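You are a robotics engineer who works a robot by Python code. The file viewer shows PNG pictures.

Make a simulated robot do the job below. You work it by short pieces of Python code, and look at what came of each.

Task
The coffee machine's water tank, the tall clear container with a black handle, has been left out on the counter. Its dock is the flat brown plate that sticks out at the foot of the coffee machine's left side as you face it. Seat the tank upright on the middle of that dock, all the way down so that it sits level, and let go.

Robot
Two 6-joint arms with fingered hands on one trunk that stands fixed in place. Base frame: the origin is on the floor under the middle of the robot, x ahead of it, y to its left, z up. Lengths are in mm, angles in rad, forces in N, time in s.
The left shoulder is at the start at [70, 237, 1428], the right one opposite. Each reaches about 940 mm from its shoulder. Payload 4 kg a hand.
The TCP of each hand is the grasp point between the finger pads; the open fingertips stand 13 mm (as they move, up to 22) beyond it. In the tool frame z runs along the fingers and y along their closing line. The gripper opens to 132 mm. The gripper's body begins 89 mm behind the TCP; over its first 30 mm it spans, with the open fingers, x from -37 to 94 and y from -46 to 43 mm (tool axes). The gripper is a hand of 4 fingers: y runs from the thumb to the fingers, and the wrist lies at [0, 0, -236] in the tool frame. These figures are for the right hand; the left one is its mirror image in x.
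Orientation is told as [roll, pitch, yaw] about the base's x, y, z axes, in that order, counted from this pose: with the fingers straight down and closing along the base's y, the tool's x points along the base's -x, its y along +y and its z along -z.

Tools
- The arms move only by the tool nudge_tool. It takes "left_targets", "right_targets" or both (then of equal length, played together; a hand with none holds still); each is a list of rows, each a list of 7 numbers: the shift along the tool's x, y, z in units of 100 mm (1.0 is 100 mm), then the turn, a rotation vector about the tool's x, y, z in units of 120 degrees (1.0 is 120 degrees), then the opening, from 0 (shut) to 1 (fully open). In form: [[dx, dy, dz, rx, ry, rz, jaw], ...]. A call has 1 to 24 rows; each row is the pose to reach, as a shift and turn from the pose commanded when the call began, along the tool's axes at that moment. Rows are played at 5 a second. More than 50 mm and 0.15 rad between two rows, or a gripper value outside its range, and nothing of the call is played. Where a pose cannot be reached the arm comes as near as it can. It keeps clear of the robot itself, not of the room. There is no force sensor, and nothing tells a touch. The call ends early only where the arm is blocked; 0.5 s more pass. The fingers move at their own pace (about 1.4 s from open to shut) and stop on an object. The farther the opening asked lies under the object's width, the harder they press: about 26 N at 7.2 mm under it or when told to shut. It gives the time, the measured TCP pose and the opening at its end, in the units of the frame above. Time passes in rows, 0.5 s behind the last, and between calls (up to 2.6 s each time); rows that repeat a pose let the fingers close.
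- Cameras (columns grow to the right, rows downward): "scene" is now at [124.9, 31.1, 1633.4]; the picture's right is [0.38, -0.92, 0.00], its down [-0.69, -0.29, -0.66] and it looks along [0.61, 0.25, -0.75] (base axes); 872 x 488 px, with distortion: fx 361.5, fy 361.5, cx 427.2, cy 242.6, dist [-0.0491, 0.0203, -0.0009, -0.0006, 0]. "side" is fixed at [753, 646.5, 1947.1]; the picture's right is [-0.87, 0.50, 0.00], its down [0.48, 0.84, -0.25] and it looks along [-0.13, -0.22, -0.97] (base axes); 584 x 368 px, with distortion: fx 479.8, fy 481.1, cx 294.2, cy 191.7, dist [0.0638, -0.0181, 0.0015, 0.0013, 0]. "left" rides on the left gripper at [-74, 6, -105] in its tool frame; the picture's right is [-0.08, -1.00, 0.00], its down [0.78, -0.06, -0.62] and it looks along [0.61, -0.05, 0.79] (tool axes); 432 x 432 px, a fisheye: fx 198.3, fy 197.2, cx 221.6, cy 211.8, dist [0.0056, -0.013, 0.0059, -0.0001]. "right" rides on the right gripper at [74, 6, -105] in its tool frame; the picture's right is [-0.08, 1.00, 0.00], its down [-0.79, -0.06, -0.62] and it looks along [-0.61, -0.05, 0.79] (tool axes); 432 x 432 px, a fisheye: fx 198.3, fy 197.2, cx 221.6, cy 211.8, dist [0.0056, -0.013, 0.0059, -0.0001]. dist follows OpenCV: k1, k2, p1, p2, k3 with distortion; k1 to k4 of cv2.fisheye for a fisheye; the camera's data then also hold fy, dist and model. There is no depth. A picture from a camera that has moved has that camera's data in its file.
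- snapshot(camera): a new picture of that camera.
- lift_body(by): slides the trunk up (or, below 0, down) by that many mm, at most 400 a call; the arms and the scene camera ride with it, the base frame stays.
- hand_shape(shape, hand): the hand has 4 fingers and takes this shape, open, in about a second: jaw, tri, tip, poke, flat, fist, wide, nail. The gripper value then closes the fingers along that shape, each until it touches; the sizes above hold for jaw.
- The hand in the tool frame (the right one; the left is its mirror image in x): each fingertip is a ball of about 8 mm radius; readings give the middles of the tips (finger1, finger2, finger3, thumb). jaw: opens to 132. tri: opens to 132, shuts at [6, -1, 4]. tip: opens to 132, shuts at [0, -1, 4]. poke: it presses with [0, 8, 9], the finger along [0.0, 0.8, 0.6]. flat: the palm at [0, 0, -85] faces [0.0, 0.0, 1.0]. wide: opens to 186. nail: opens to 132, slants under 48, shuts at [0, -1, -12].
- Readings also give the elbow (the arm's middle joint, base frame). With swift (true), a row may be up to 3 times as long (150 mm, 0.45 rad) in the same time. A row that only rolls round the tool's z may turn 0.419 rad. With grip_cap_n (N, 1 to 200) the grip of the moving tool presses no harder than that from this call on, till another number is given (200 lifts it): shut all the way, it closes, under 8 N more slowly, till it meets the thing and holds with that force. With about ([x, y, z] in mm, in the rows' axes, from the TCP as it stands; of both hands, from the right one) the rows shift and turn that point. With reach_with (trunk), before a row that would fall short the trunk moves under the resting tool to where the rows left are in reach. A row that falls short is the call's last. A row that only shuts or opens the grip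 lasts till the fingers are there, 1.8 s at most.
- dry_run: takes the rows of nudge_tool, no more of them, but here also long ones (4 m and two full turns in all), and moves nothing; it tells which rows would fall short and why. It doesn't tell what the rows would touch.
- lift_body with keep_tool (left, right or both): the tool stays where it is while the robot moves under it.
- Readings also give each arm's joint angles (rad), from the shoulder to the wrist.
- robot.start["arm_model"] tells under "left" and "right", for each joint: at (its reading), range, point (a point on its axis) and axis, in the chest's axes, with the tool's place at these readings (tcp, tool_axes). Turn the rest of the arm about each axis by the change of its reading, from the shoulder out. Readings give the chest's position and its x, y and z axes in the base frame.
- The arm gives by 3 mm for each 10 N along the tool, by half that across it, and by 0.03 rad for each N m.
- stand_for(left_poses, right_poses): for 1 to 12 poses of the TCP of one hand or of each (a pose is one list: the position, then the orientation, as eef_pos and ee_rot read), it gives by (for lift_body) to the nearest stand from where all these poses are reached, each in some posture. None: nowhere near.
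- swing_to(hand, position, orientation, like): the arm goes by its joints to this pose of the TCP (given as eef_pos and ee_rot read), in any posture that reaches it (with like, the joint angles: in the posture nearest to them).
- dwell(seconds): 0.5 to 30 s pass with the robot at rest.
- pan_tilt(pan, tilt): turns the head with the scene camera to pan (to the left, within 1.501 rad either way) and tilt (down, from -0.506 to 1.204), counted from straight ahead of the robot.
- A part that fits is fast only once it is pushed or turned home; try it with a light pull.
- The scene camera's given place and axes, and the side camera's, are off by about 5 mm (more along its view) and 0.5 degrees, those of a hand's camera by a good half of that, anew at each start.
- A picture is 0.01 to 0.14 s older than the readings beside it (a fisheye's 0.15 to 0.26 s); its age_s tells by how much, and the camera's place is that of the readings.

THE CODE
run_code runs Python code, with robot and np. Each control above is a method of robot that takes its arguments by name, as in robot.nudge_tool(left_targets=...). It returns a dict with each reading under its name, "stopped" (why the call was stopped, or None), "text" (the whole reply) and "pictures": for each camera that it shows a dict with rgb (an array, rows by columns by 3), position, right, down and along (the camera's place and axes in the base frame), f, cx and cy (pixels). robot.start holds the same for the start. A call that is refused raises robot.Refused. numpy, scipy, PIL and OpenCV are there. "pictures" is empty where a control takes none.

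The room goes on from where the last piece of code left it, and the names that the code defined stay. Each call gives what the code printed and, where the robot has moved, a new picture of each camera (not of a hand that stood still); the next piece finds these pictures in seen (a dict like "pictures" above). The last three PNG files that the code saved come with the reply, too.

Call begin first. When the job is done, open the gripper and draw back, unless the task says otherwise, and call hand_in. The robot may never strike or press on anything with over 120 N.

Request:
begin()

```text
The code runs in /workdir/runs/start0.
time_s: 0.0
left_eef_pos: [458.1, 495.7, 1160.4]
left_ee_rot: [0.0, -0.001, 0.001]
left_finger_gap: 132.1
left_shape: jaw
left_fingertips: [[-21.4, 73.4, 5.2], [-0.1, 74.6, 5.3], [22.5, 74.2, 5.0], [-0.4, -76.4, 3.9]]
left_joint angles: [-0.415, 2.032, 0.0, 1.866, 1.892, -1.042, 1.876]
left_elbow: [161.9, 557.0, 1562.5]
right_eef_pos: [699.2, -236.7, 1111.4]
right_ee_rot: [-0.001, -0.002, -0.001]
right_finger_gap: 131.9
right_shape: jaw
right_fingertips: [[22.6, 73.7, 5.2], [-0.5, 74.2, 4.9], [-22.8, 73.4, 5.0], [0.1, -75.5, 3.1]]
right_joint angles: [0.922, 0.0, 0.0, 1.073, 0.0, -1.995, -1.571]
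right_elbow: [376.7, -237.5, 1235.5]
trunk travel left (down, up): [-910.0, 30.0]
chest position: [-0.4, 0.4, 1426.3]
chest axes: [[1.0, 0.0001, -0.0003], [-0.0001, 1.0, -0.0001], [0.0003, 0.0001, 1.0]]
head pan, tilt: [0.394, 0.85]
at 0 s; pictures: scene, right, left, side
```

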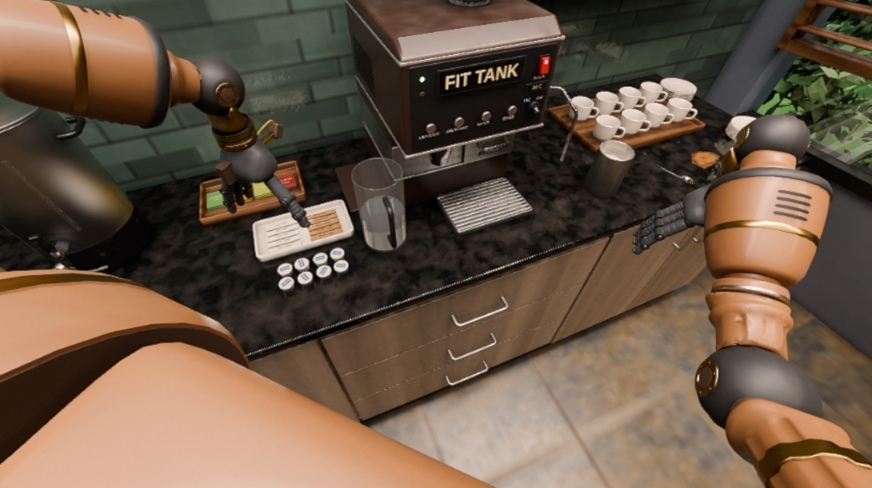

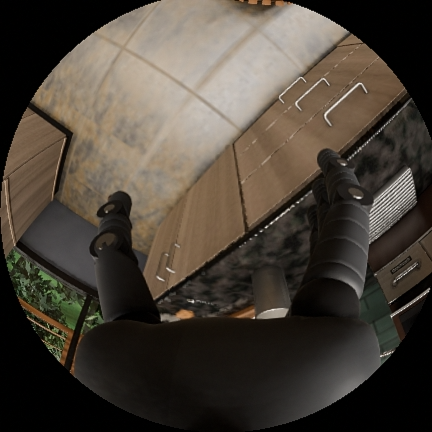

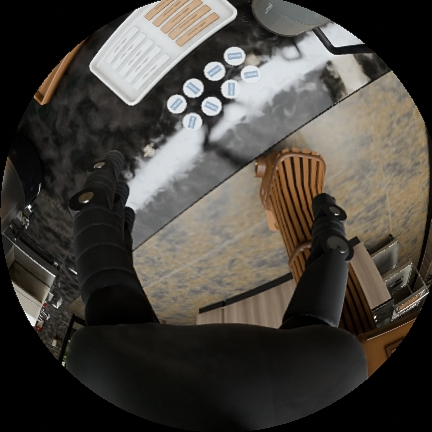

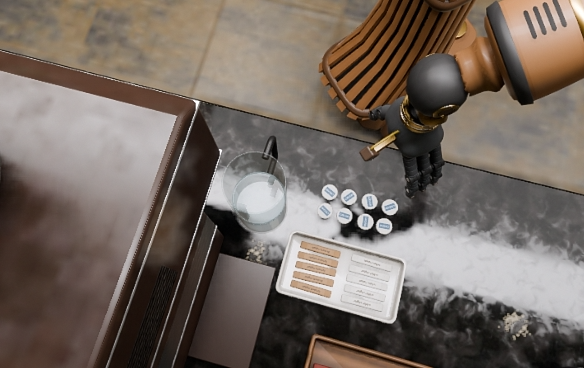

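```python
from PIL import Image
import cv2, json
S=robot.start
print(S.keys())
print(S['text'])
for k,p in S['pictures'].items():
    print(k,{a:(b if a!='rgb' else b.shape) for a,b in p.items()})
print(S['arm_model'])
def crop(p,box,s,name):
    im=Image.fromarray(p['rgb']).crop(box)
    im=im.resize((im.width*s,im.height*s),Image.BICUBIC); im.save(name)
crop(S['pictures']['scene'],(290,110,470,290),6,'a.png')
crop(S['pictures']['side'],(160,110,360,368),5,'b.png')
```

```text
dict_keys(['stopped', 'text', 'time_s', 'left_eef_pos', 'left_ee_rot', 'left_finger_gap', 'left_shape', 'left_fingertips', 'left_joint angles', 'left_elbow', 'right_eef_pos', 'right_ee_rot', 'right_finger_gap', 'right_shape', 'right_fingertips', 'right_joint angles', 'right_elbow', 'trunk travel left (down, up)', 'chest position', 'chest axes', 'head pan, tilt', 'pictures', 'arm_model'])
time_s: 0.0
left_eef_pos: [458.1, 495.7, 1160.4]
left_ee_rot: [0.0, -0.001, 0.001]
left_finger_gap: 132.1
left_shape: jaw
left_fingertips: [[-21.4, 73.4, 5.2], [-0.1, 74.6, 5.3], [22.5, 74.2, 5.0], [-0.4, -76.4, 3.9]]
left_joint angles: [-0.415, 2.032, 0.0, 1.866, 1.892, -1.042, 1.876]
left_elbow: [161.9, 557.0, 1562.5]
right_eef_pos: [699.2, -236.7, 1111.4]
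right_ee_rot: [-0.001, -0.002, -0.001]
right_finger_gap: 131.9
right_shape: jaw
right_fingertips: [[22.6, 73.7, 5.2], [-0.5, 74.2, 4.9], [-22.8, 73.4, 5.0], [0.1, -75.5, 3.1]]
right_joint angles: [0.922, 0.0, 0.0, 1.073, 0.0, -1.995, -1.571]
right_elbow: [376.7, -237.5, 1235.5]
trunk travel left (down, up): [-910.0, 30.0]
chest position: [-0.4, 0.4, 1426.3]
chest axes: [[1.0, 0.0001, -0.0003], [-0.0001, 1.0, -0.0001], [0.0003, 0.0001, 1.0]]
head pan, tilt: [0.394, 0.85]
scene {'position': array([ 124.9,   31.1, 1633.4]), 'right': array([ 0.3836, -0.9235,  0.    ]), 'down': array([-0.6944, -0.2884, -0.6593]), 'along': array([ 0.6088,  0.2529, -0.7519]), 'f': 361.5, 'cx': 427.2, 'cy': 242.6, 'fy': 361.5, 'dist': array([-0.0491,  0.0203, -0.0009, -0.0006,  0.    ]), 'model': 'radial', 'age_s': 0.028, 'rgb': (488, 872, 3)}
right {'position': array([ 625.7, -230.2, 1216.6]), 'right': array([ 0.0768,  0.9971, -0.0025]), 'down': array([ 0.7843, -0.0589,  0.6176]), 'along': array([ 0.6156, -0.0494, -0.7866]), 'f': 198.3, 'cx': 221.6, 'cy': 211.8, 'fy': 197.2, 'dist': array([ 0.0056, -0.013 ,  0.0059, -0.0001]), 'model': 'fisheye', 'age_s': 0.241, 'rgb': (432, 432, 3)}
left {'position': array([ 533.2,  501.1, 1266.7]), 'right': array([ 0.0763, -0.9971, -0.    ]), 'down': array([-0.7844, -0.0601,  0.6174]), 'along': array([-0.6155, -0.0471, -0.7867]), 'f': 198.3, 'cx': 221.6, 'cy': 211.8, 'fy': 197.2, 'dist': array([ 0.0056, -0.013 ,  0.0059, -0.0001]), 'model': 'fisheye', 'age_s': 0.224, 'rgb': (432, 432, 3)}
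side {'position': array([ 753. ,  646.5, 1947.1]), 'right': array([-0.8658,  0.5004,  0.    ]), 'down': array([ 0.484 ,  0.8374, -0.2541]), 'along': array([-0.1272, -0.22  , -0.9672]), 'f': 479.8, 'cx': 294.2, 'cy': 191.7, 'fy': 481.1, 'dist': array([ 0.0638, -0.0181,  0.0015,  0.0013,  0.    ]), 'model': 'radial', 'age_s': 0.044, 'rgb': (368, 584, 3)}
{'left': {'at': [-0.41591, 2.03156, 0.0, 1.86523, 1.89124, -1.04179, 1.87658], 'range': [[-1.15192, 2.96706], [-0.40143, 2.56563], [0.0, 0.0], [0.03491, 2.51327], [-2.86234, 2.86234], [-2.00713, 2.00713], [-3.00197, 3.00197]], 'point': [[69.5, 163.6, 0.3], [69.5, 236.6, 0.3], [88.8, 332.9, 44.1], [162.5, 557.6, 133.5], [266.2, 556.0, 86.9], [457.4, 495.6, -30.3], [457.4, 495.6, -85.3]], 'axis': [[0.0, -1.0, -0.0001], [0.9149, 0.0, -0.4038], [0.0, 0.0, 0.0], [-0.3616, 0.4448, -0.8194], [-0.8234, 0.2598, 0.5045], [-0.3011, -0.9536, -0.0003], [-0.0004, -0.0001, 1.0]], 'slides': [False, False, False, False, False, False, False], 'tcp': [457.5, 495.6, -266.6], 'tool_axes': [[-1.0, 0.0, -0.0004], [0.0, 1.0, 0.0001], [0.0004, 0.0001, -1.0]]}, 'right': {'at': [0.92171, -0.00035, 0.0, 1.07373, -0.00087, -1.99543, -1.57149], 'range': [[-1.15192, 2.96706], [-0.40143, 2.56563], [0.0, 0.0], [0.03491, 2.51327], [-2.86234, 2.86234], [-2.00713, 2.00713], [-3.00197, 3.00197]], 'point': [[69.5, -163.9, 0.3], [69.5, -236.9, 0.3], [155.2, -236.8, -64.7], [374.0, -236.7, -191.3], [486.5, -236.7, -174.8], [698.1, -236.7, -79.0], [698.1, -236.7, -134.0]], 'axis': [[0.0, -1.0, -0.0001], [-0.6041, 0.0001, -0.7969], [0.0, 0.0, 0.0], [0.0003, -1.0, -0.0003], [0.911, 0.0001, 0.4123], [0.0, -1.0, 0.0004], [0.0004, -0.0004, -1.0]], 'slides': [False, False, False, False, False, False, False], 'tcp': [698.2, -236.8, -315.3], 'tool_axes': [[-1.0, -0.0007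, -0.0004], [-0.0007, 1.0, -0.0004], [0.0004, -0.0004, -1.0]]}}
at 0 s; pictures: a.png, b.png
```

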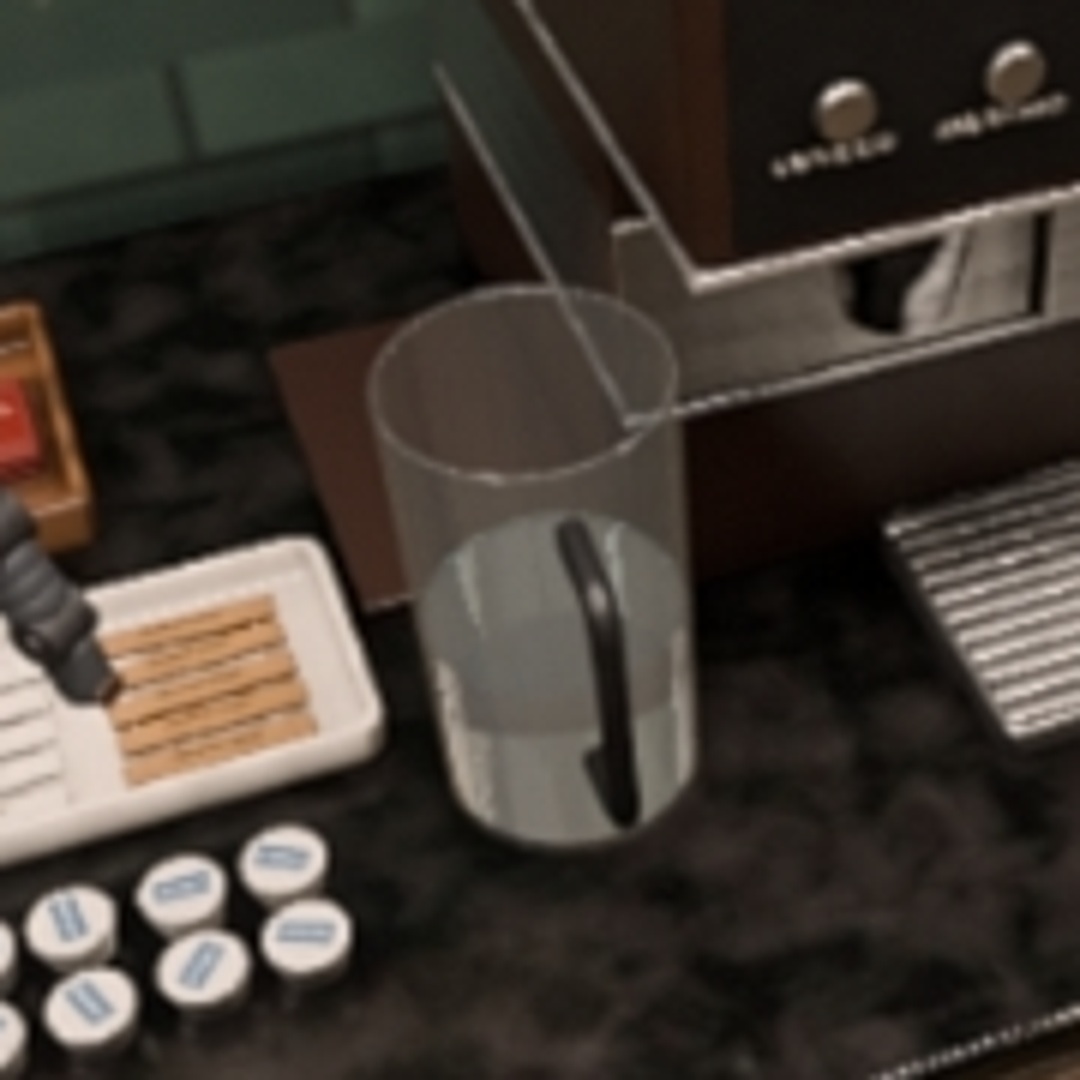

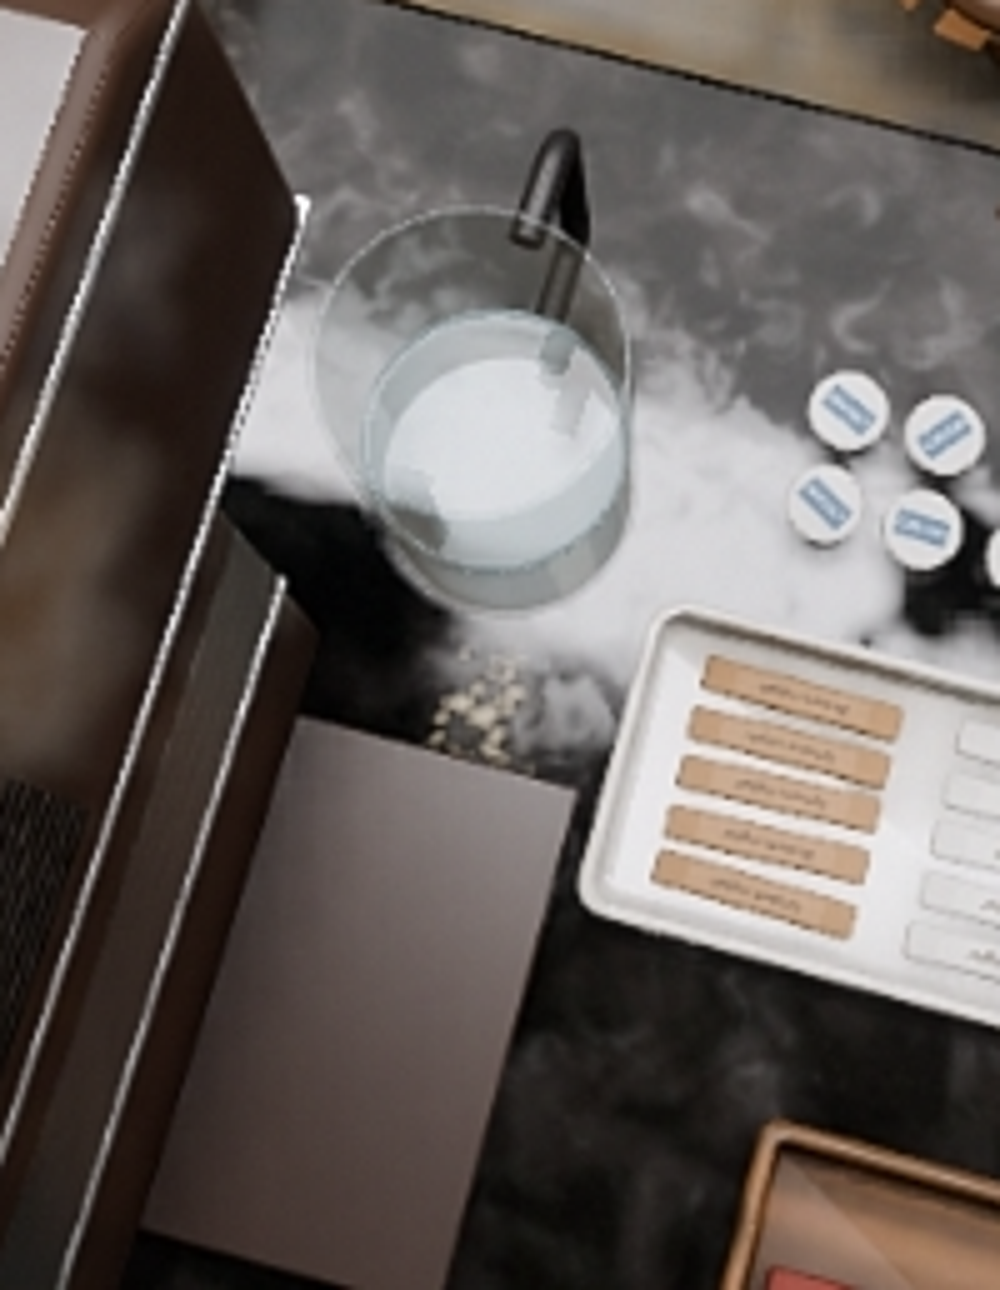

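```python
from scipy.spatial.transform import Rotation as R
from scipy.optimize import least_squares
np.set_printoptions(precision=2,suppress=True,linewidth=150)
def KK(p): return np.array([[p['f'],0,p['cx']],[0,p['fy'],p['cy']],[0,0,1.]])
def AX(p): return np.array([p['right'],p['down'],p['along']],float)
def ray(p,u,v):
    pt=np.array([[[u,v]]],float)
    if p['model']=='fisheye': n=cv2.fisheye.undistortPoints(pt,KK(p),np.array(p['dist'],float))[0,0]
    else: n=cv2.undistortPoints(pt,KK(p),np.array(p['dist'],float))[0,0]
    d=AX(p).T@np.array([n[0],n[1],1]); return np.array(p['position'],float),d/np.linalg.norm(d)
def proj(p,X):
    X=np.atleast_2d(np.array(X,float)); c=(X-p['position'])@AX(p).T
    if p['model']=='fisheye':
        r=np.hypot(c[:,0],c[:,1]); th=np.arctan2(r,c[:,2]); k=p['dist']
        td=th*(1+k[0]*th**2+k[1]*th**4+k[2]*th**6+k[3]*th**8)
        return np.c_[p['f']*td*c[:,0]/r+p['cx'],p['fy']*td*c[:,1]/r+p['cy']]
    return cv2.projectPoints(c,np.zeros(3),np.zeros(3),KK(p),np.array(p['dist'],float))[0][:,0]
def onz(p,u,v,z):
    o,d=ray(p,u,v); return o+d*(z-o[2])/d[2]
def tri(*obs):
    A=np.zeros((3,3));b=np.zeros(3);rs=[ray(*o) for o in obs]
    for o,d in rs:
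        M=np.eye(3)-np.outer(d,d);A+=M;b+=M@o
    X=np.linalg.solve(A,b)
    return X,[round(float(np.linalg.norm(np.cross(X-o,d))),1) for o,d in rs]
sc=S['pictures']['scene'];sd=S['pictures']['side'];lf=S['pictures']['left']
a=lambda x,y:(sc,290+(x+.5)/6-.5,110+(y+.5)/6-.5)
b=lambda x,y:(sd,160+(x+.5)/5-.5,110+(y+.5)/5-.5)
print('dock front-left',tri(a(365,608),b(575,791)))
print('rim centre',tri(a(524,385),b(472,358)))
print('handle top attach',tri(a(572,525),b(525,238)))
print('handle low attach',tri(a(595,757),b(553,368)))
print('pod',tri(a(284,860),b(826,503)),tri(a(306,934),b(848,410)),tri(a(181,888),b(922,529)))
print('sugar',tri(a(273,595),b(652,880)),tri(a(318,732),b(707,655)))
print('machine corner',tri(a(697,287),b(303,200)),tri(a(628,424),b(282,580)))
```

```text
dock front-left (array([739.42, 531.81, 905.09]), [3.6, 3.6])
rim centre (array([ 698.38,  399.31, 1108.68]), [3.6, 3.6])
handle top attach (array([ 656.85,  360.31, 1083.81]), [4.1, 4.1])
handle low attach (array([661.51, 369.36, 943.16]), [7.8, 7.8])
pod (array([582.5 , 478.58, 913.32]), [4.0, 4.0]) (array([551.79, 447.81, 913.51]), [3.3, 3.3]) (array([551.91, 510.19, 914.28]), [3.5, 3.5])
sugar (array([730.21, 579.89, 904.09]), [4.8, 4.8]) (array([660.41, 509.83, 904.54]), [3.3, 3.3])
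machine corner (array([ 724.16,  334.04, 1155.17]), [2.5, 2.5]) (array([ 800.85,  412.35, 1008.7 ]), [3.8, 3.8])
at 0 s; pictures: none, as the robot has not moved
```

```python
for z in (900,905):
  print('z',z)
  for n,o in dict(FL=b(575,791),FR=b(302,716),BR=b(143,1228),Ledge=b(443,1288),Bedge=b(350,1288),FLs=a(365,608),BLs=a(270,352),Bs=a(395,320)).items():
    print(n,onz(*o,z))
for n,o in dict(l=a(368,395),r=a(680,375),f=a(520,480),k=a(525,287),sl=b(312,360),sr=b(632,360),st=b(470,207),sb=b(470,512)).items(): print(n,onz(*o,1108.7))
for z in (885,890,895):
  print(z,[onz(*o,z) for o in [a(570,850),b(510,612)]])
  print('edge',[onz(*o,z) for o in [(sd,0,50),(sd,200,100),(sd,450,163),(sd,580,193),(sc,250,357),(sc,450,290),(sc,600,236)]])
crop(S['pictures']['scene'],(150,0,650,330),3,'a.png')
crop(S['pictures']['side'],(0,0,584,368),3,'b.png')
```

```text
z 900
FL [736.9  533.96 900.  ]
FR [823.93 446.19 900.  ]
BR [976.84 598.72 900.  ]
Ledge [881.55 680.95 900.  ]
Bedge [914.32 661.84 900.  ]
FLs [746.38 532.8  900.  ]
BLs [903.24 686.22 900.  ]
Bs [954.88 636.9  900.  ]
z 905
FL [736.97 534.5  905.  ]
FR [823.59 447.14 905.  ]
BR [975.77 598.95 905.  ]
Ledge [880.93 680.79 905.  ]
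Bedge [913.55 661.77 905.  ]
FLs [742.15 529.37 905.  ]
BLs [897.93 681.76 905.  ]
Bs [949.23 632.77 905.  ]
l [ 672.96  449.93 1108.7 ]
r [ 730.05  343.8  1108.7 ]
f [ 650.84  371.99 1108.7 ]
k [ 758.24  426.67 1108.7 ]
sl [ 746.74  373.82 1108.7 ]
sr [ 646.17  431.96 1108.7 ]
st [ 668.88  351.14 1108.7 ]
sb [ 724.23  451.87 1108.7 ]
885 [array([658.07, 377.1 , 885.  ]), array([723.01, 448.89, 885.  ])]
edge [array([1053.42, -259.21,  885.  ]), array([695.54,  95.08, 885.  ]), array([267.83, 525.48, 885.  ]), array([ 60.64, 727.15, 885.  ]), array([276.15, 512.05, 885.  ]), array([608.54, 170.96, 885.  ]), array([ 941.12, -159.36,  885.  ])]
890 [array([654.51, 374.79, 890.  ]), array([723.16, 449.82, 890.  ])]
edge [array([1052.01, -254.95,  890.  ]), array([695.81,  97.67, 890.  ]), array([270.12, 526.05, 890.  ]), array([ 63.9 , 726.78, 890.  ]), array([275.14, 508.84, 890.  ]), array([605.3 , 170.02, 890.  ]), array([ 935.66, -158.08,  890.  ])]
895 [array([650.95, 372.48, 895.  ]), array([723.3 , 450.76, 895.  ])]
edge [array([1050.59, -250.68,  895.  ]), array([696.08, 100.27, 895.  ]), array([272.4 , 526.62, 895.  ]), array([ 67.16, 726.4 , 895.  ]), array([274.13, 505.62, 895.  ]), array([602.07, 169.09, 895.  ]), array([ 930.21, -156.81,  895.  ])]
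at 0 s; pictures: a.png, b.png
```

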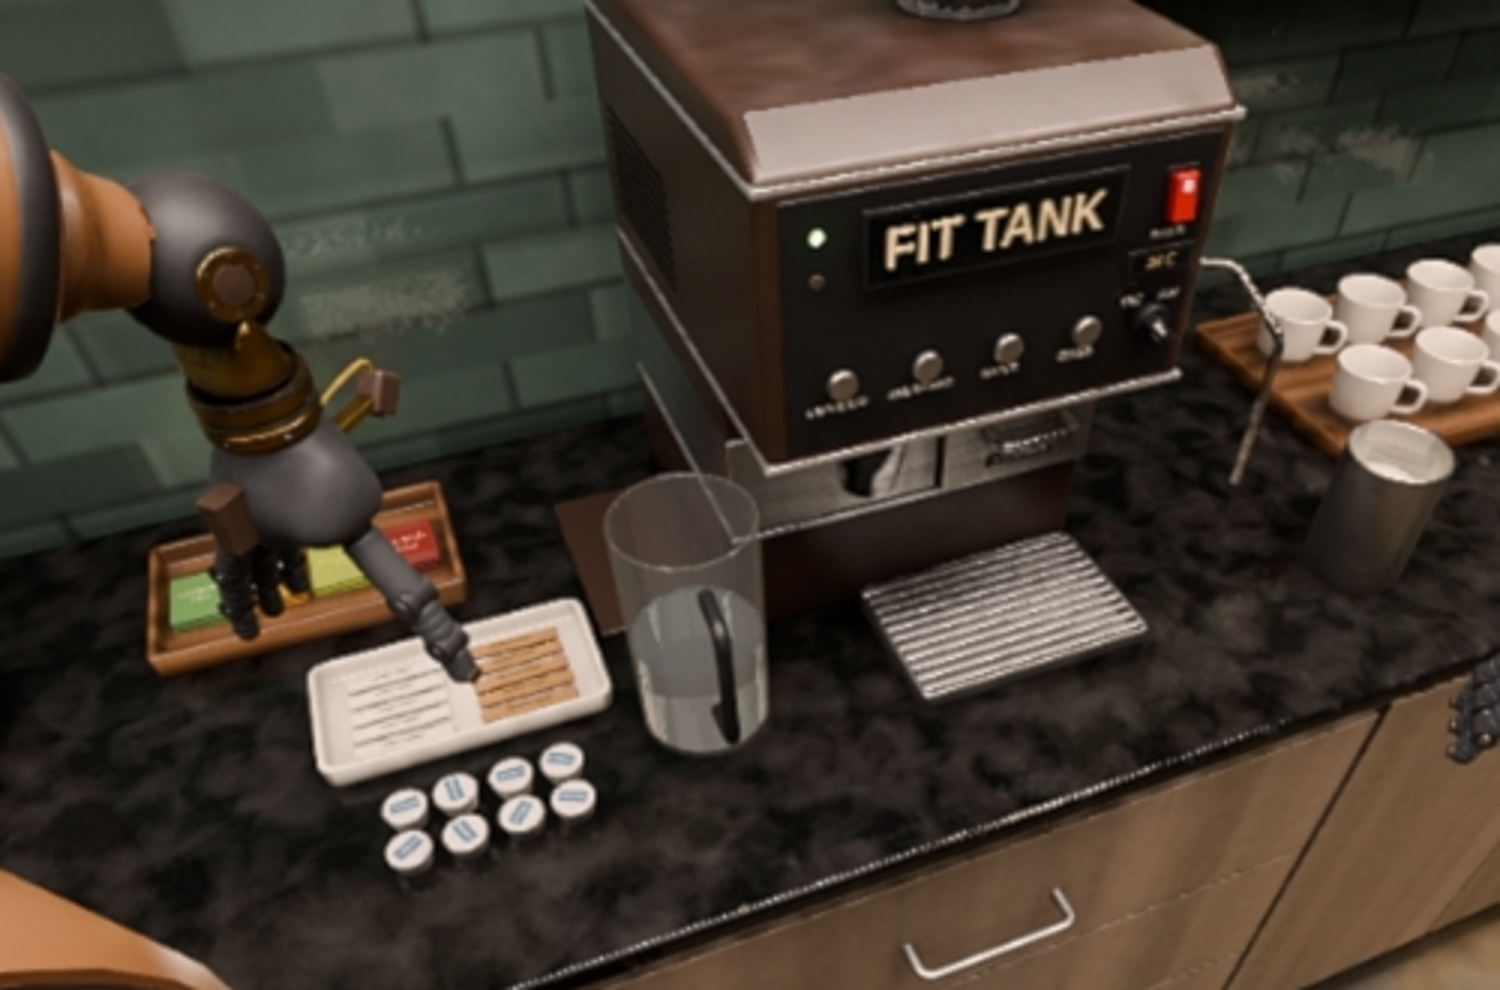

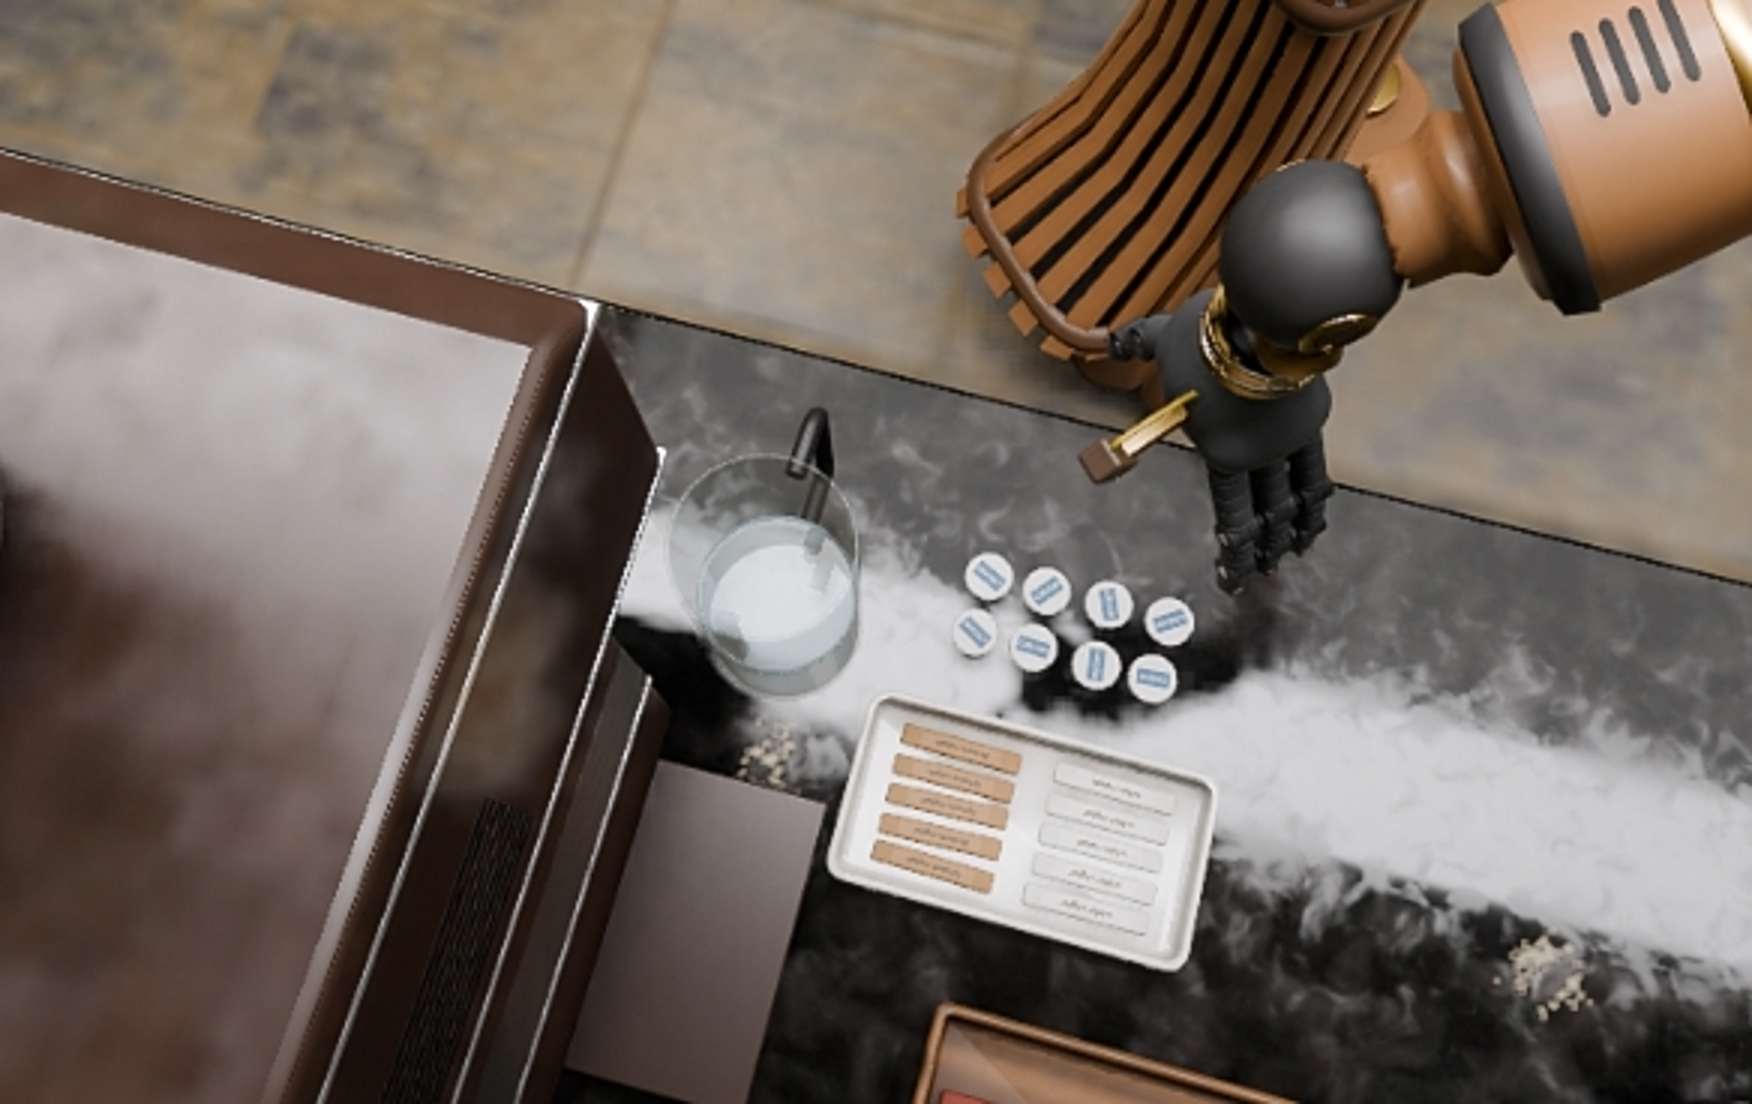

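```python
print('water',tri(a(553,622),b(494,440)))
print('mach top corner',tri((sc,150+752/3,193/3),(sd,593/3,305/3)))
print('handle knee',tri(a(602,600),b(566,145)))
R0=np.diag([-1.,1,-1])
def rot2M(r): return R.from_euler('xyz',r).as_matrix()@R0
def M2rot(M): return R.from_matrix(M@R0.T).as_euler('xyz')
def ori(th,p):  # azimuth, pitch below horizontal (deg)
    return rot2M([0,-np.radians(90-p),np.radians(th)])
AM=S['arm_model']['left']
def fk(q,chest=1426.3):
    T=np.eye(4);pts=[]
    for i in range(7):
        ax=np.array(AM['axis'][i]);pt=np.array(AM['point'][i])
        pts.append(T[:3,:3]@pt+T[:3,3])
        if np.linalg.norm(ax)<.5: continue
        Rm=R.from_rotvec(ax/np.linalg.norm(ax)*(q[i]-AM['at'][i])).as_matrix()
        Ti=np.eye(4);Ti[:3,:3]=Rm;Ti[:3,3]=pt-Rm@pt;T=T@Ti
    off=np.array([0,0,chest])
    return T[:3,:3]@AM['tcp']+T[:3,3]+off, T[:3,:3]@np.array(AM['tool_axes']).T, np.array(pts)+off
lo=np.array(AM['range'])[:,0];hi=np.array(AM['range'])[:,1];idx=[0,1,3,4,5,6]
def ik(P,M,chest,q0):
    def f(x):
        q=np.zeros(7);q[idx]=x;p,m,_=fk(q,chest)
        return np.r_[p-P,200*R.from_matrix(m@M.T).as_rotvec()]
    r=least_squares(f,np.clip(np.array(q0)[idx],lo[idx]+1e-3,hi[idx]-1e-3),bounds=(lo[idx],hi[idx]))
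    q=np.zeros(7);q[idx]=r.x;return q,np.linalg.norm(r.fun)
def allik(P,M,chest):
    out=[];rng=np.random.default_rng(0)
    for i in range(25):
        q,e=ik(P,M,chest,rng.uniform(lo,hi))
        if e<1 and not any(np.abs(q-o).max()<.05 for o in out): out.append(q)
    return out
print(ori(0,25))
for nm,P in dict(pre=[560,410,1140],pick=[698,399,1070],dock=[856,566,1085]).items():
    for ch in (1300,):
        for q in allik(np.array(P),ori(-5,25),ch): print(nm,ch,q,'elbow',fk(q,ch)[2][3])
print(robot.stand_for(left_poses=[[856,566,1085,*M2rot(ori(-5,25))],[698,399,1070,*M2rot(ori(-5,25))]])['text'])
```

```text
water (array([698.25, 398.81, 982.16]), [2.5, 2.5])
mach top corner (array([ 726.71,  336.82, 1355.97]), [3.6, 3.6])
handle knee (array([ 625.44,  333.56, 1081.48]), [5.4, 5.4])
[[-0.42  0.    0.91]
 [ 0.    1.    0.  ]
 [-0.91  0.   -0.42]]
pick 1300 [ 0.26  0.66  0.    1.85 -2.53  0.91 -1.45] elbow [ 171.7   457.13 1035.06]
pick 1300 [ 0.26  0.66  0.    1.85  0.61 -0.91  1.69] elbow [ 171.7   457.28 1035.18]
pick 1300 [-0.87  2.48  0.    1.85 -0.55 -0.65 -1.79] elbow [ 305.05  457.15 1459.38]
dock 1300 [ 0.98  0.57  0.    0.68 -2.13  0.79 -2.34] elbow [ 337.3   430.63 1158.62]
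dock 1300 [ 0.98  0.57  0.    0.68  1.01 -0.79  0.8 ] elbow [ 337.3   430.69 1158.71]
by: None
at 0 s; pictures: scene, side
```

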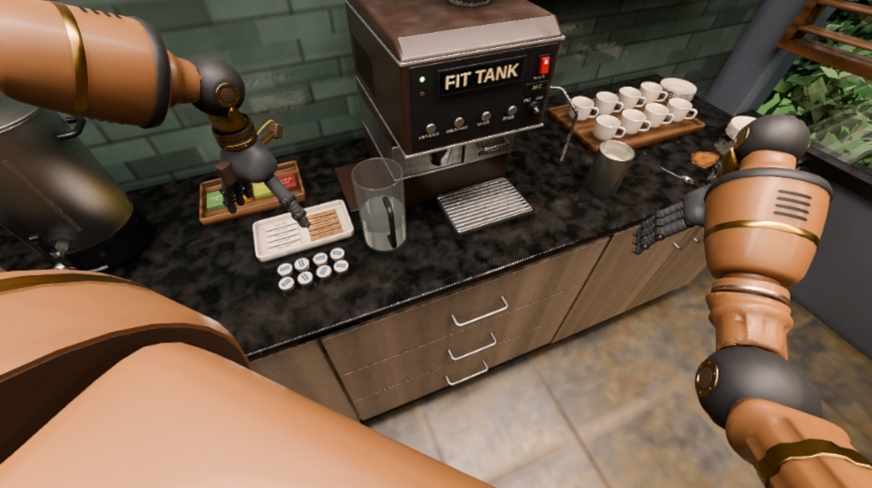

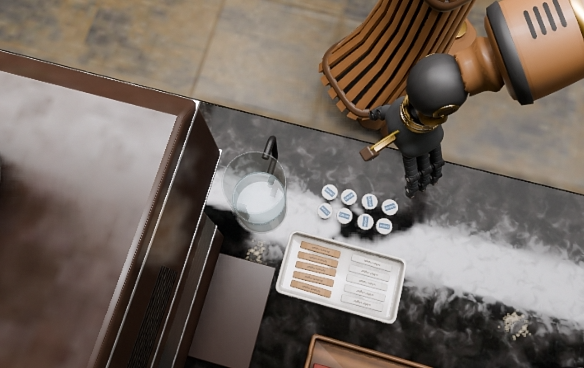

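```python
for th,p in [(-5,25),(0,25),(0,10),(5,25),(0,0),(-10,15),(0,35)]:
    o=M2rot(ori(th,p))
    r1=robot.stand_for(left_poses=[[856,566,1085,*o]]);r2=robot.stand_for(left_poses=[[698,399,1070,*o]])
    print(th,p,o,r1['by'],r2['by'])
```

```text
-5 25 [ 0.   -1.13 -0.09] None 0.0
0 25 [ 0.   -1.13  0.  ] -200.0 0.0
0 10 [ 0.  -1.4  0. ] -300.0 0.0
5 25 [-0.   -1.13  0.09] -200.0 0.0
solution.py:74: UserWarning: Gimbal lock detected. Setting third angle to zero since it is not possible to uniquely determine all angles.
0 0 [ 0.   -1.57  0.  ] -300.0 0.0
-10 15 [ 0.   -1.31 -0.17] None 0.0
0 35 [ 0.   -0.96  0.  ] None 0.0
at 0 s; pictures: scene, side
```

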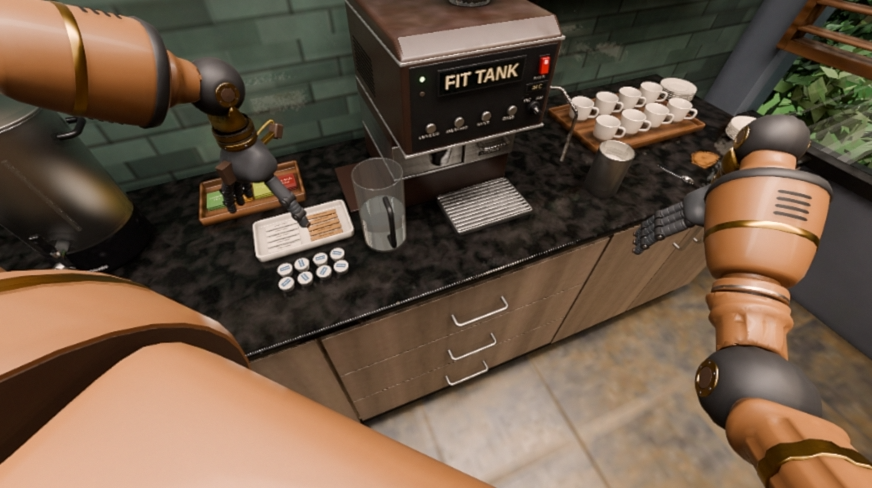

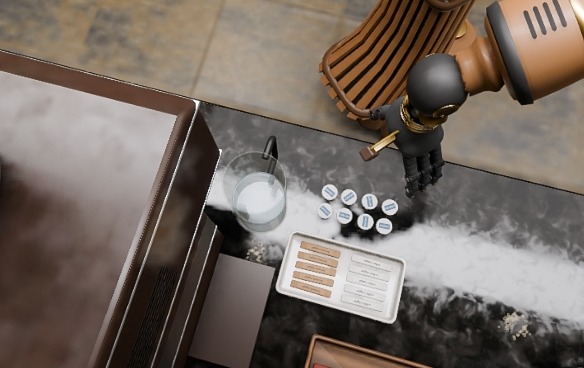

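```python
print('urn base',onz(sc,150,235,890),onz(sc,100,270,890),'top?',onz(sc,35,115,1250),onz(sc,80,125,1200))
q0=np.array(S['left_joint angles'])
P=np.array([560,470,1260]);M=ori(-10,40)
sols=allik(P,M,1426.3)
for q in sols: print(q,fk(q)[2][3])
qt=min([q for q in sols if q[1]<1.57],key=lambda q:np.abs(q-q0).sum())
for t in np.linspace(0,1,9):
    p,m,pts=fk(q0+(qt-q0)*t);print(round(t,2),'tcp',p,'wrist',pts[5],'elbow',pts[3])
```

```text
urn base [ 450.07 1020.45  890.  ] [ 307.83 1037.62  890.  ] top? [ 447.73 1066.11 1250.  ] [ 501.1  1058.07 1200.  ]
Traceback (most recent call last):
  File "code6", line 7, in <module>
    qt=min([q for q in sols if q[1]<1.57],key=lambda q:np.abs(q-q0).sum())
ValueError: min() iterable argument is empty
at 0 s; pictures: none, as the robot has not moved
```

```python
P=np.array([560,440,1220]);M=ori(0,50)
sols=allik(P,M,1426.3)
for q in sols: print(q,fk(q)[2][3])
qt=min([q for q in sols if q[1]<1.57],key=lambda q:np.abs(q-q0).sum())
for t in np.linspace(0,1,9):
    p,m,pts=fk(q0+(qt-q0)*t);print(round(t,2),'tcp',p,'wrist',pts[5],'elbow',pts[3])
```

```text
[ 0.01  1.43  0.    2.12 -2.08  1.07 -0.93] [ 101.28  591.46 1376.6 ]
[-0.16  1.71  0.    2.12  1.11 -0.81  2.38] [ 108.56  591.38 1471.72]
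[-0.16  1.71  0.    2.12 -2.03  0.81 -0.77] [ 108.41  591.49 1471.04]
[ 0.01  1.43  0.    2.12  1.06 -1.07  2.21] [ 101.33  591.42 1376.37]
0.0 tcp [ 457.52  495.21 1160.07] wrist [ 457.38  495.31 1396.37] elbow [ 162.44  557.53 1560.01]
0.12 tcp [ 463.43  495.34 1159.72] wrist [ 447.72  494.26 1395.49] elbow [ 146.52  568.63 1541.74]
0.25 tcp [ 471.95  493.11 1160.54] wrist [ 439.22  491.21 1394.56] elbow [ 132.59  577.85 1521.48]
0.38 tcp [ 482.88  488.66 1163.12] wrist [ 431.87  486.31 1393.84] elbow [ 120.9   585.13 1499.53]
0.5 tcp [ 495.95  482.15 1168.02] wrist [ 425.57  479.72 1393.59] elbow [ 111.64  590.43 1476.22]
0.62 tcp [ 510.74  473.78 1175.75] wrist [ 420.21  471.62 1394.01] elbow [ 104.96  593.72 1451.88]
0.75 tcp [ 526.76  463.79 1186.77] wrist [ 415.64  462.18 1395.3 ] elbow [ 100.98  594.99 1426.88]
0.88 tcp [ 543.41  452.42 1201.43] wrist [ 411.67  451.59 1397.6 ] elbow [  99.77  594.22 1401.59]
1.0 tcp [ 560.  440. 1220.] wrist [ 408.11  440.02 1401.01] elbow [ 101.33  591.42 1376.37]
at 0 s; pictures: none, as the robot has not moved
```

```python
P=np.array([580,425,1220]);M=ori(0,45)
sols=allik(P,M,1426.3)
qt=min([q for q in sols if q[1]<1.57],key=lambda q:np.abs(q-q0).sum());print(qt)
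r=robot.swing_to(hand='left',position=list(map(float,P)),orientation=list(map(float,M2rot(M))),like=list(map(float,qt)))
print(r['text'])
```

```text
[ 0.11  1.19  0.    2.13  0.89 -1.19  2.13]
time_s: 2.8
left_eef_pos: [581.9, 426.3, 1219.5]
left_ee_rot: [0.0, -0.779, -0.005]
left_finger_gap: 132.2
left_shape: jaw
left_fingertips: [[-21.4, 73.4, 5.2], [-0.1, 74.6, 5.3], [22.5, 74.2, 5.0], [-0.4, -76.4, 3.9]]
left_joint angles: [0.108, 1.187, 0.0, 2.129, 0.899, -1.187, 2.124]
left_elbow: [114.6, 566.3, 1297.7]
right_eef_pos: [698.7, -236.5, 1111.3]
right_ee_rot: [-0.001, -0.002, -0.001]
right_finger_gap: 131.9
right_shape: jaw
right_fingertips: [[22.6, 73.7, 5.2], [-0.5, 74.2, 4.9], [-22.8, 73.4, 5.0], [0.1, -75.5, 3.1]]
right_joint angles: [0.92, 0.0, 0.0, 1.075, -0.002, -1.995, -1.571]
right_elbow: [373.6, -235.8, 1235.7]
trunk travel left (down, up): [-910.0, 30.0]
chest position: [-0.5, 0.3, 1426.8]
chest axes: [[1.0, 0.0002, -0.0003], [-0.0002, 1.0, -0.0001], [0.0003, 0.0001, 1.0]]
head pan, tilt: [0.394, 0.85]
at 3 s; pictures: scene, left, side
```

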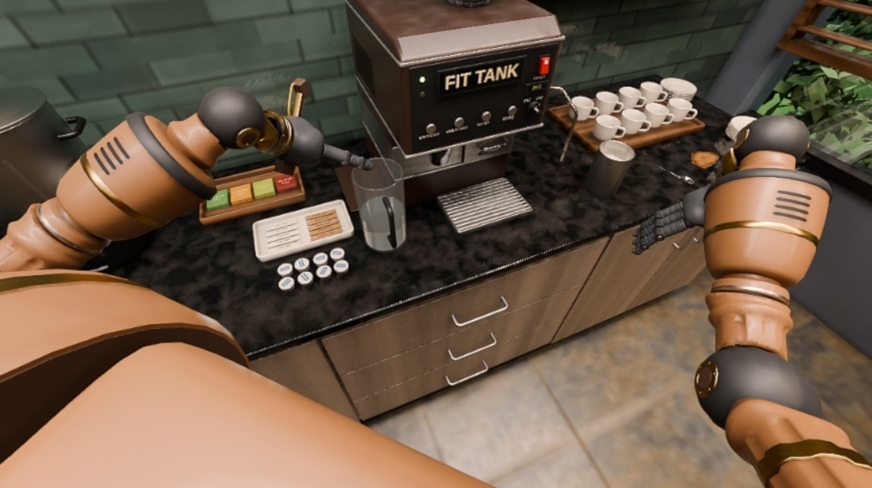

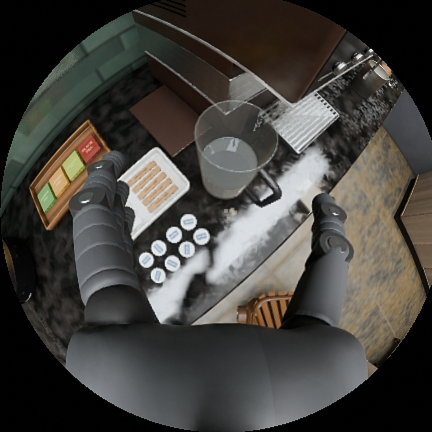

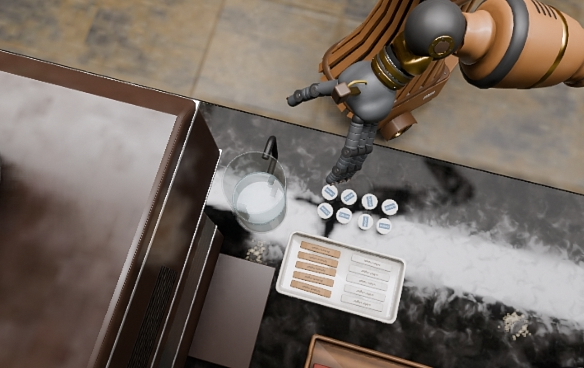

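```python
V1=dict(seen);last=r
crop(V1['left'],(110,40,310,230),6,'a.png')
crop(V1['side'],(270,40,420,200),7,'b.png')
print(V1['left']['position'])
```

```text
[ 558.2  430.3 1347.4]
at 3 s; pictures: a.png, b.png
```

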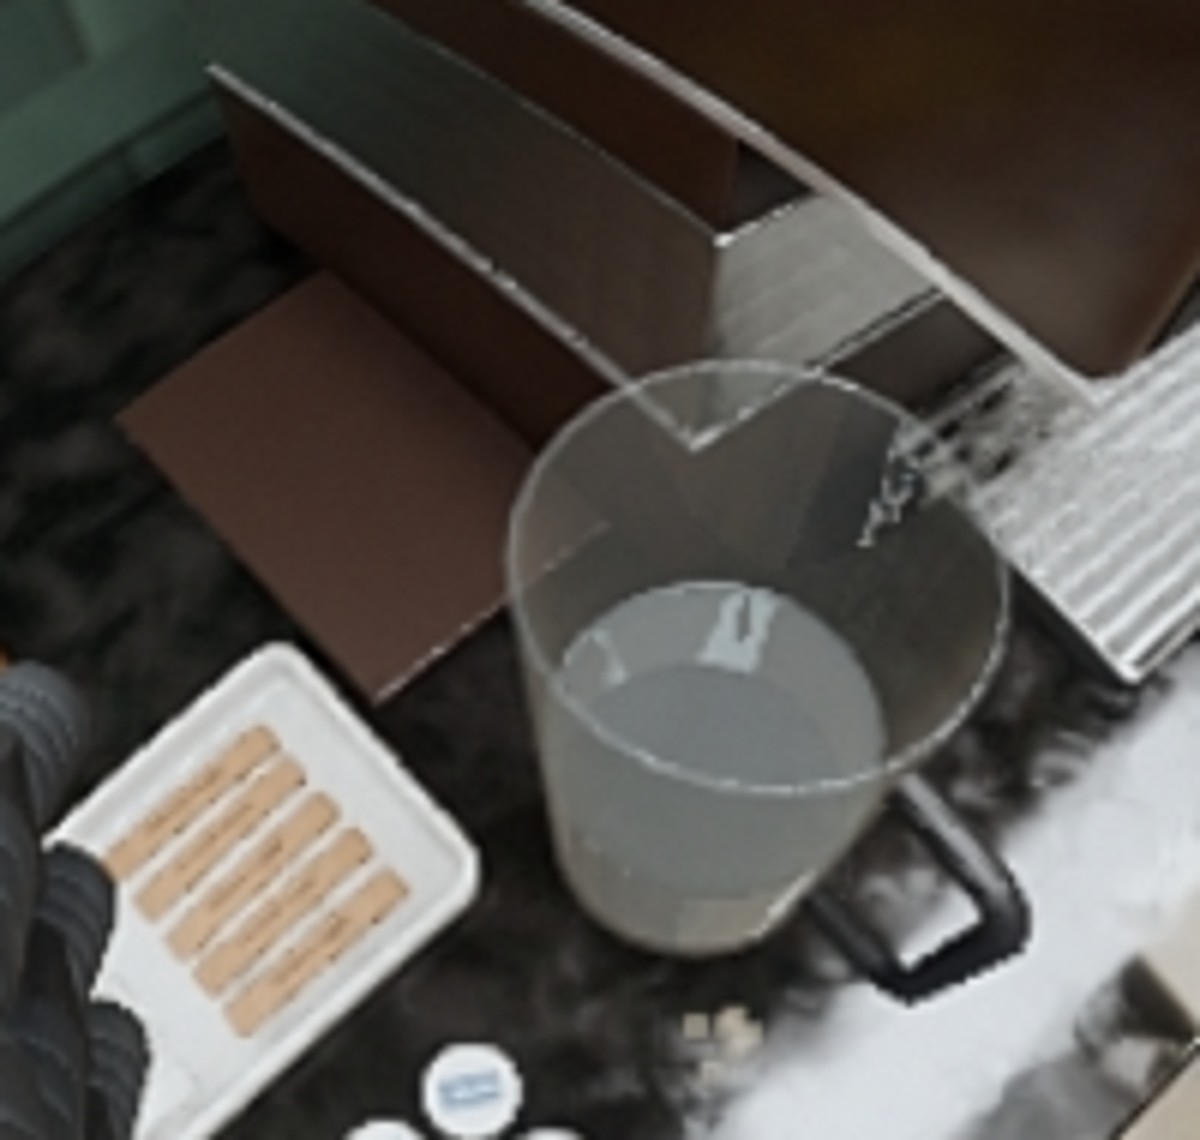

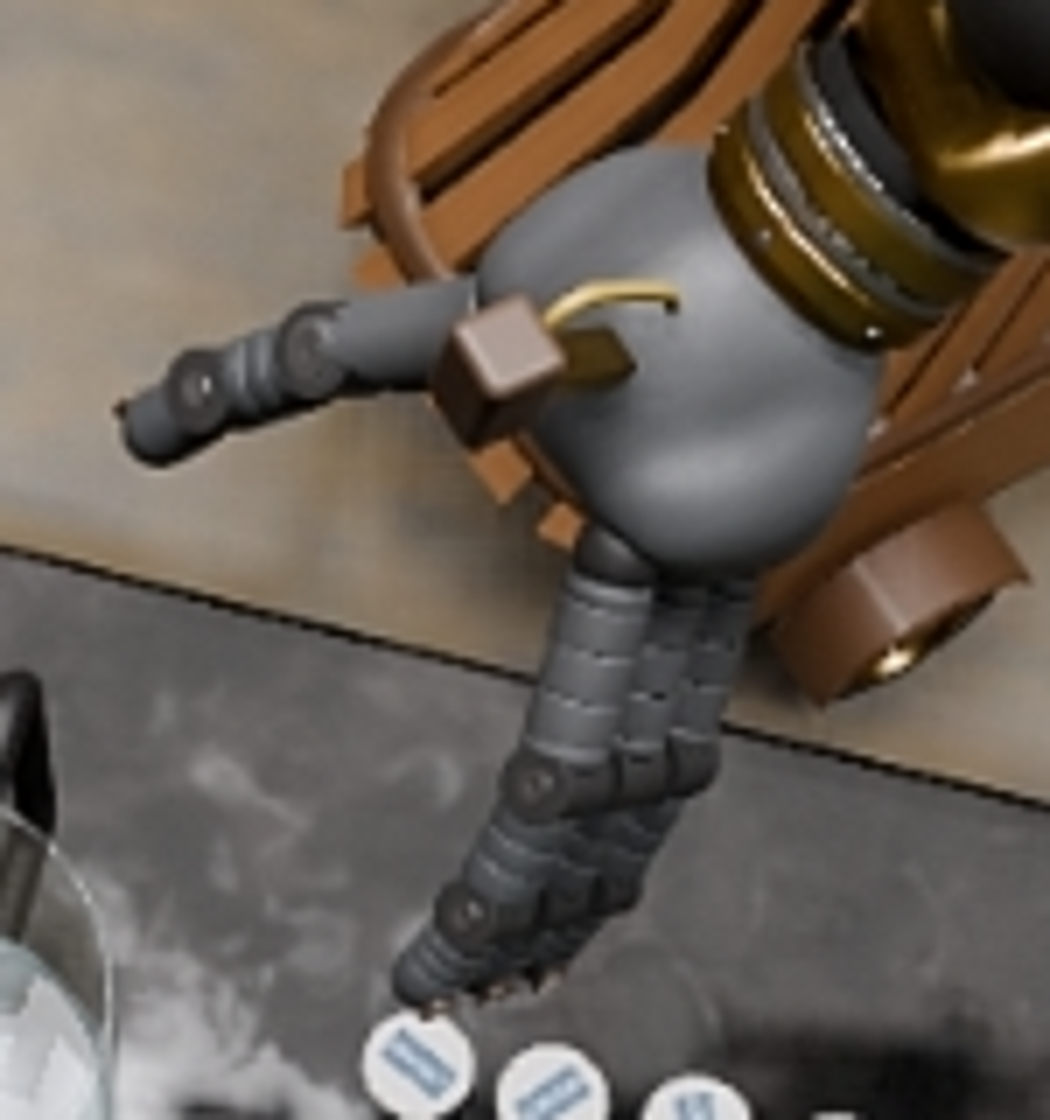

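```python
def pose(r): return np.array(r['left_eef_pos'],float),rot2M(r['left_ee_rot'])
Pt,Mt=pose(last)
def intool(p,u,v,x):
    o,d=ray(p,u,v);o=Mt.T@(o-Pt);d=Mt.T@d;return o+d*(x-o[0])/d[0]
bb=lambda x,y:(V1['side'],270+(x+.5)/7-.5,40+(y+.5)/7-.5)
for n,(x,y,xt) in dict(ttip=(155,430,0),tk1=(203,385,-8),tk2=(310,345,-9),tbase=(470,330,0),ftip=(420,975,-22),fk1=(470,912,-30),fk2=(537,782,-31),fbase=(613,560,-22)).items(): print(n,intool(*bb(x,y),xt))
c=lambda x,y:(V1['left'],110+(x+.5)/6-.5,40+(y+.5)/6-.5)
UV=lambda X:np.array([(X[0]+X[1])*.70711,(X[1]-X[0])*.70711,X[2]])
XY=lambda u,v,z:np.array([(u-v)*.70711,(u+v)*.70711,z])
for n,obs in dict(FL=(a(365,608),b(575,791),c(377,702)),BL=(a(270,352),c(117,418)),FR=(b(302,716),c(608,522)),BR=(b(143,1228),c(325,270)),head=(a(697,287),b(303,200),c(1098,400)),band=(a(628,424),b(282,580),c(695,447)),bandtop=(a(614,228),c(722,241)),bandback=(a(437,65),c(210,68)),sug=(a(273,595),b(652,880),c(260,722))).items():
    X,e=tri(*obs);print(n,X,UV(X),e)
rimpts={'sc':[a(*p) for p in [(368,395),(680,375),(520,480),(525,287),(400,330),(640,312),(420,458),(630,440)]],
'sd':[b(*p) for p in [(312,360),(632,360),(470,207),(360,250),(590,255),(335,435)]],
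'lf':[c(*p) for p in [(510,560),(1006,600),(740,362),(790,792),(570,420),(900,410),(600,730),(950,725)]]}
def fitrim(pts,x0=(698,399,1108,59)):
    def f(x): return [np.hypot(*(onz(*o,x[2])-x[:3])[:2])-x[3] for o in pts]
    s=least_squares(f,x0);return s.x,np.abs(s.fun).max()
print(fitrim(sum(rimpts.values(),[])))
for k,v in rimpts.items():
    s=least_squares(lambda x:[np.hypot(*(onz(*o,1110)[:2]-x[:2]))-x[2] for o in v],[698,399,59]);print(k,s.x,s.fun)
```

```text
ttip [  0.   -81.52   2.65]
tk1 [ -8.   -76.79 -19.84]
tk2 [ -9.   -64.17 -49.41]
tbase [  0.   -43.53 -79.69]
ftip [-22.    67.23   4.58]
fk1 [-30.    65.45 -20.12]
fk2 [-31.    53.17 -51.69]
fbase [-22.    24.71 -89.67]
FL [738.72 532.38 904.77] [ 898.81 -145.9   904.77] [4.5, 2.7, 1.9]
BL [880.97 673.57 917.29] [1099.23 -146.66  917.29] [4.7, 4.7]
FR [823.69 446.98 907.68] [ 898.5  -266.38  907.68] [0.7, 0.7]
BR [976.75 598.01 902.81] [1113.53 -267.81  902.81] [1.0, 1.0]
head [ 724.11  334.88 1153.13] [ 748.82 -275.23 1153.13] [3.8, 1.5, 2.7]
band [ 800.3   413.54 1006.78] [ 858.32 -273.48 1006.78] [5.6, 2.2, 3.4]
bandtop [ 809.37  414.45 1103.35] [ 865.38 -279.26 1103.35] [4.5, 4.5]
bandback [1054.    654.41  993.89] [1208.04 -282.56  993.89] [6.2, 6.2]
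sug [729.41 580.55 904.03] [ 926.29 -105.26  904.03] [5.9, 3.8, 2.1]
(array([ 697.74,  400.9 , 1111.8 ,   57.94]), np.float64(7.63097614853276))
sc [704.11 398.69  59.75] [ 0.06  1.04  1.38 -0.66  0.37  0.22 -0.64 -1.77]
sd [695.8  401.91  57.55] [ 0.42  0.5  -0.55  0.63 -0.31 -0.68]
lf [696.05 403.57  57.31] [-0.52 -0.16 -0.17  0.5   0.64 -0.   -0.21 -0.07]
at 3 s; pictures: none, as the robot has not moved
```

```python
from scipy.spatial.transform import Slerp
for ch in (1426,1350,1300,1250):
    q,e=ik(Pt,Mt,ch,last['left_joint angles']);print(ch,q,round(e,2),fk(q,ch)[2][3])
r=robot.lift_body(by=-170,keep_tool='left');print(r['text'])
r=robot.pan_tilt(pan=0.62,tilt=0.5);last=r
```

```text
1426 [ 0.12  1.17  0.    2.12  0.9  -1.2   2.11] 0.0 [ 117.67  566.65 1291.48]
1350 [ 0.34  1.17  0.    2.12  1.02 -1.39  2.08] 0.0 [ 145.47  566.88 1229.55]
1300 [ 0.53  1.09  0.    2.09  1.04 -1.58  2.02] 0.0 [ 180.67  554.07 1172.69]
1250 [ 0.73  0.97  0.    2.04  1.01 -1.79  1.97] 0.0 [ 227.18  533.27 1121.62]
time_s: 6.0
left_eef_pos: [581.4, 426.4, 1219.9]
left_ee_rot: [-0.002, -0.784, 0.004]
left_finger_gap: 132.2
left_shape: jaw
left_fingertips: [[-21.4, 73.4, 5.2], [-0.1, 74.6, 5.3], [22.5, 74.2, 5.0], [-0.4, -76.4, 3.9]]
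left_joint angles: [0.696, 1.002, 0.0, 2.066, 1.021, -1.752, 1.991]
left_elbow: [218.6, 540.0, 1131.7]
right_eef_pos: [697.4, -237.2, 941.6]
right_ee_rot: [-0.001, -0.002, -0.001]
right_finger_gap: 131.9
right_shape: jaw
right_fingertips: [[22.6, 73.7, 5.2], [-0.5, 74.2, 4.9], [-22.8, 73.4, 5.0], [0.1, -75.5, 3.1]]
right_joint angles: [0.92, 0.0, 0.0, 1.077, -0.002, -1.997, -1.571]
right_elbow: [374.0, -237.9, 1062.1]
trunk travel left (down, up): [-740.0, 200.0]
chest position: [0.8, 0.5, 1257.8]
chest axes: [[1.0, 0.0002, -0.0002], [-0.0002, 1.0, -0.0001], [0.0002, 0.0001, 1.0]]
head pan, tilt: [0.394, 0.85]
at 7 s; pictures: scene, right, side
```

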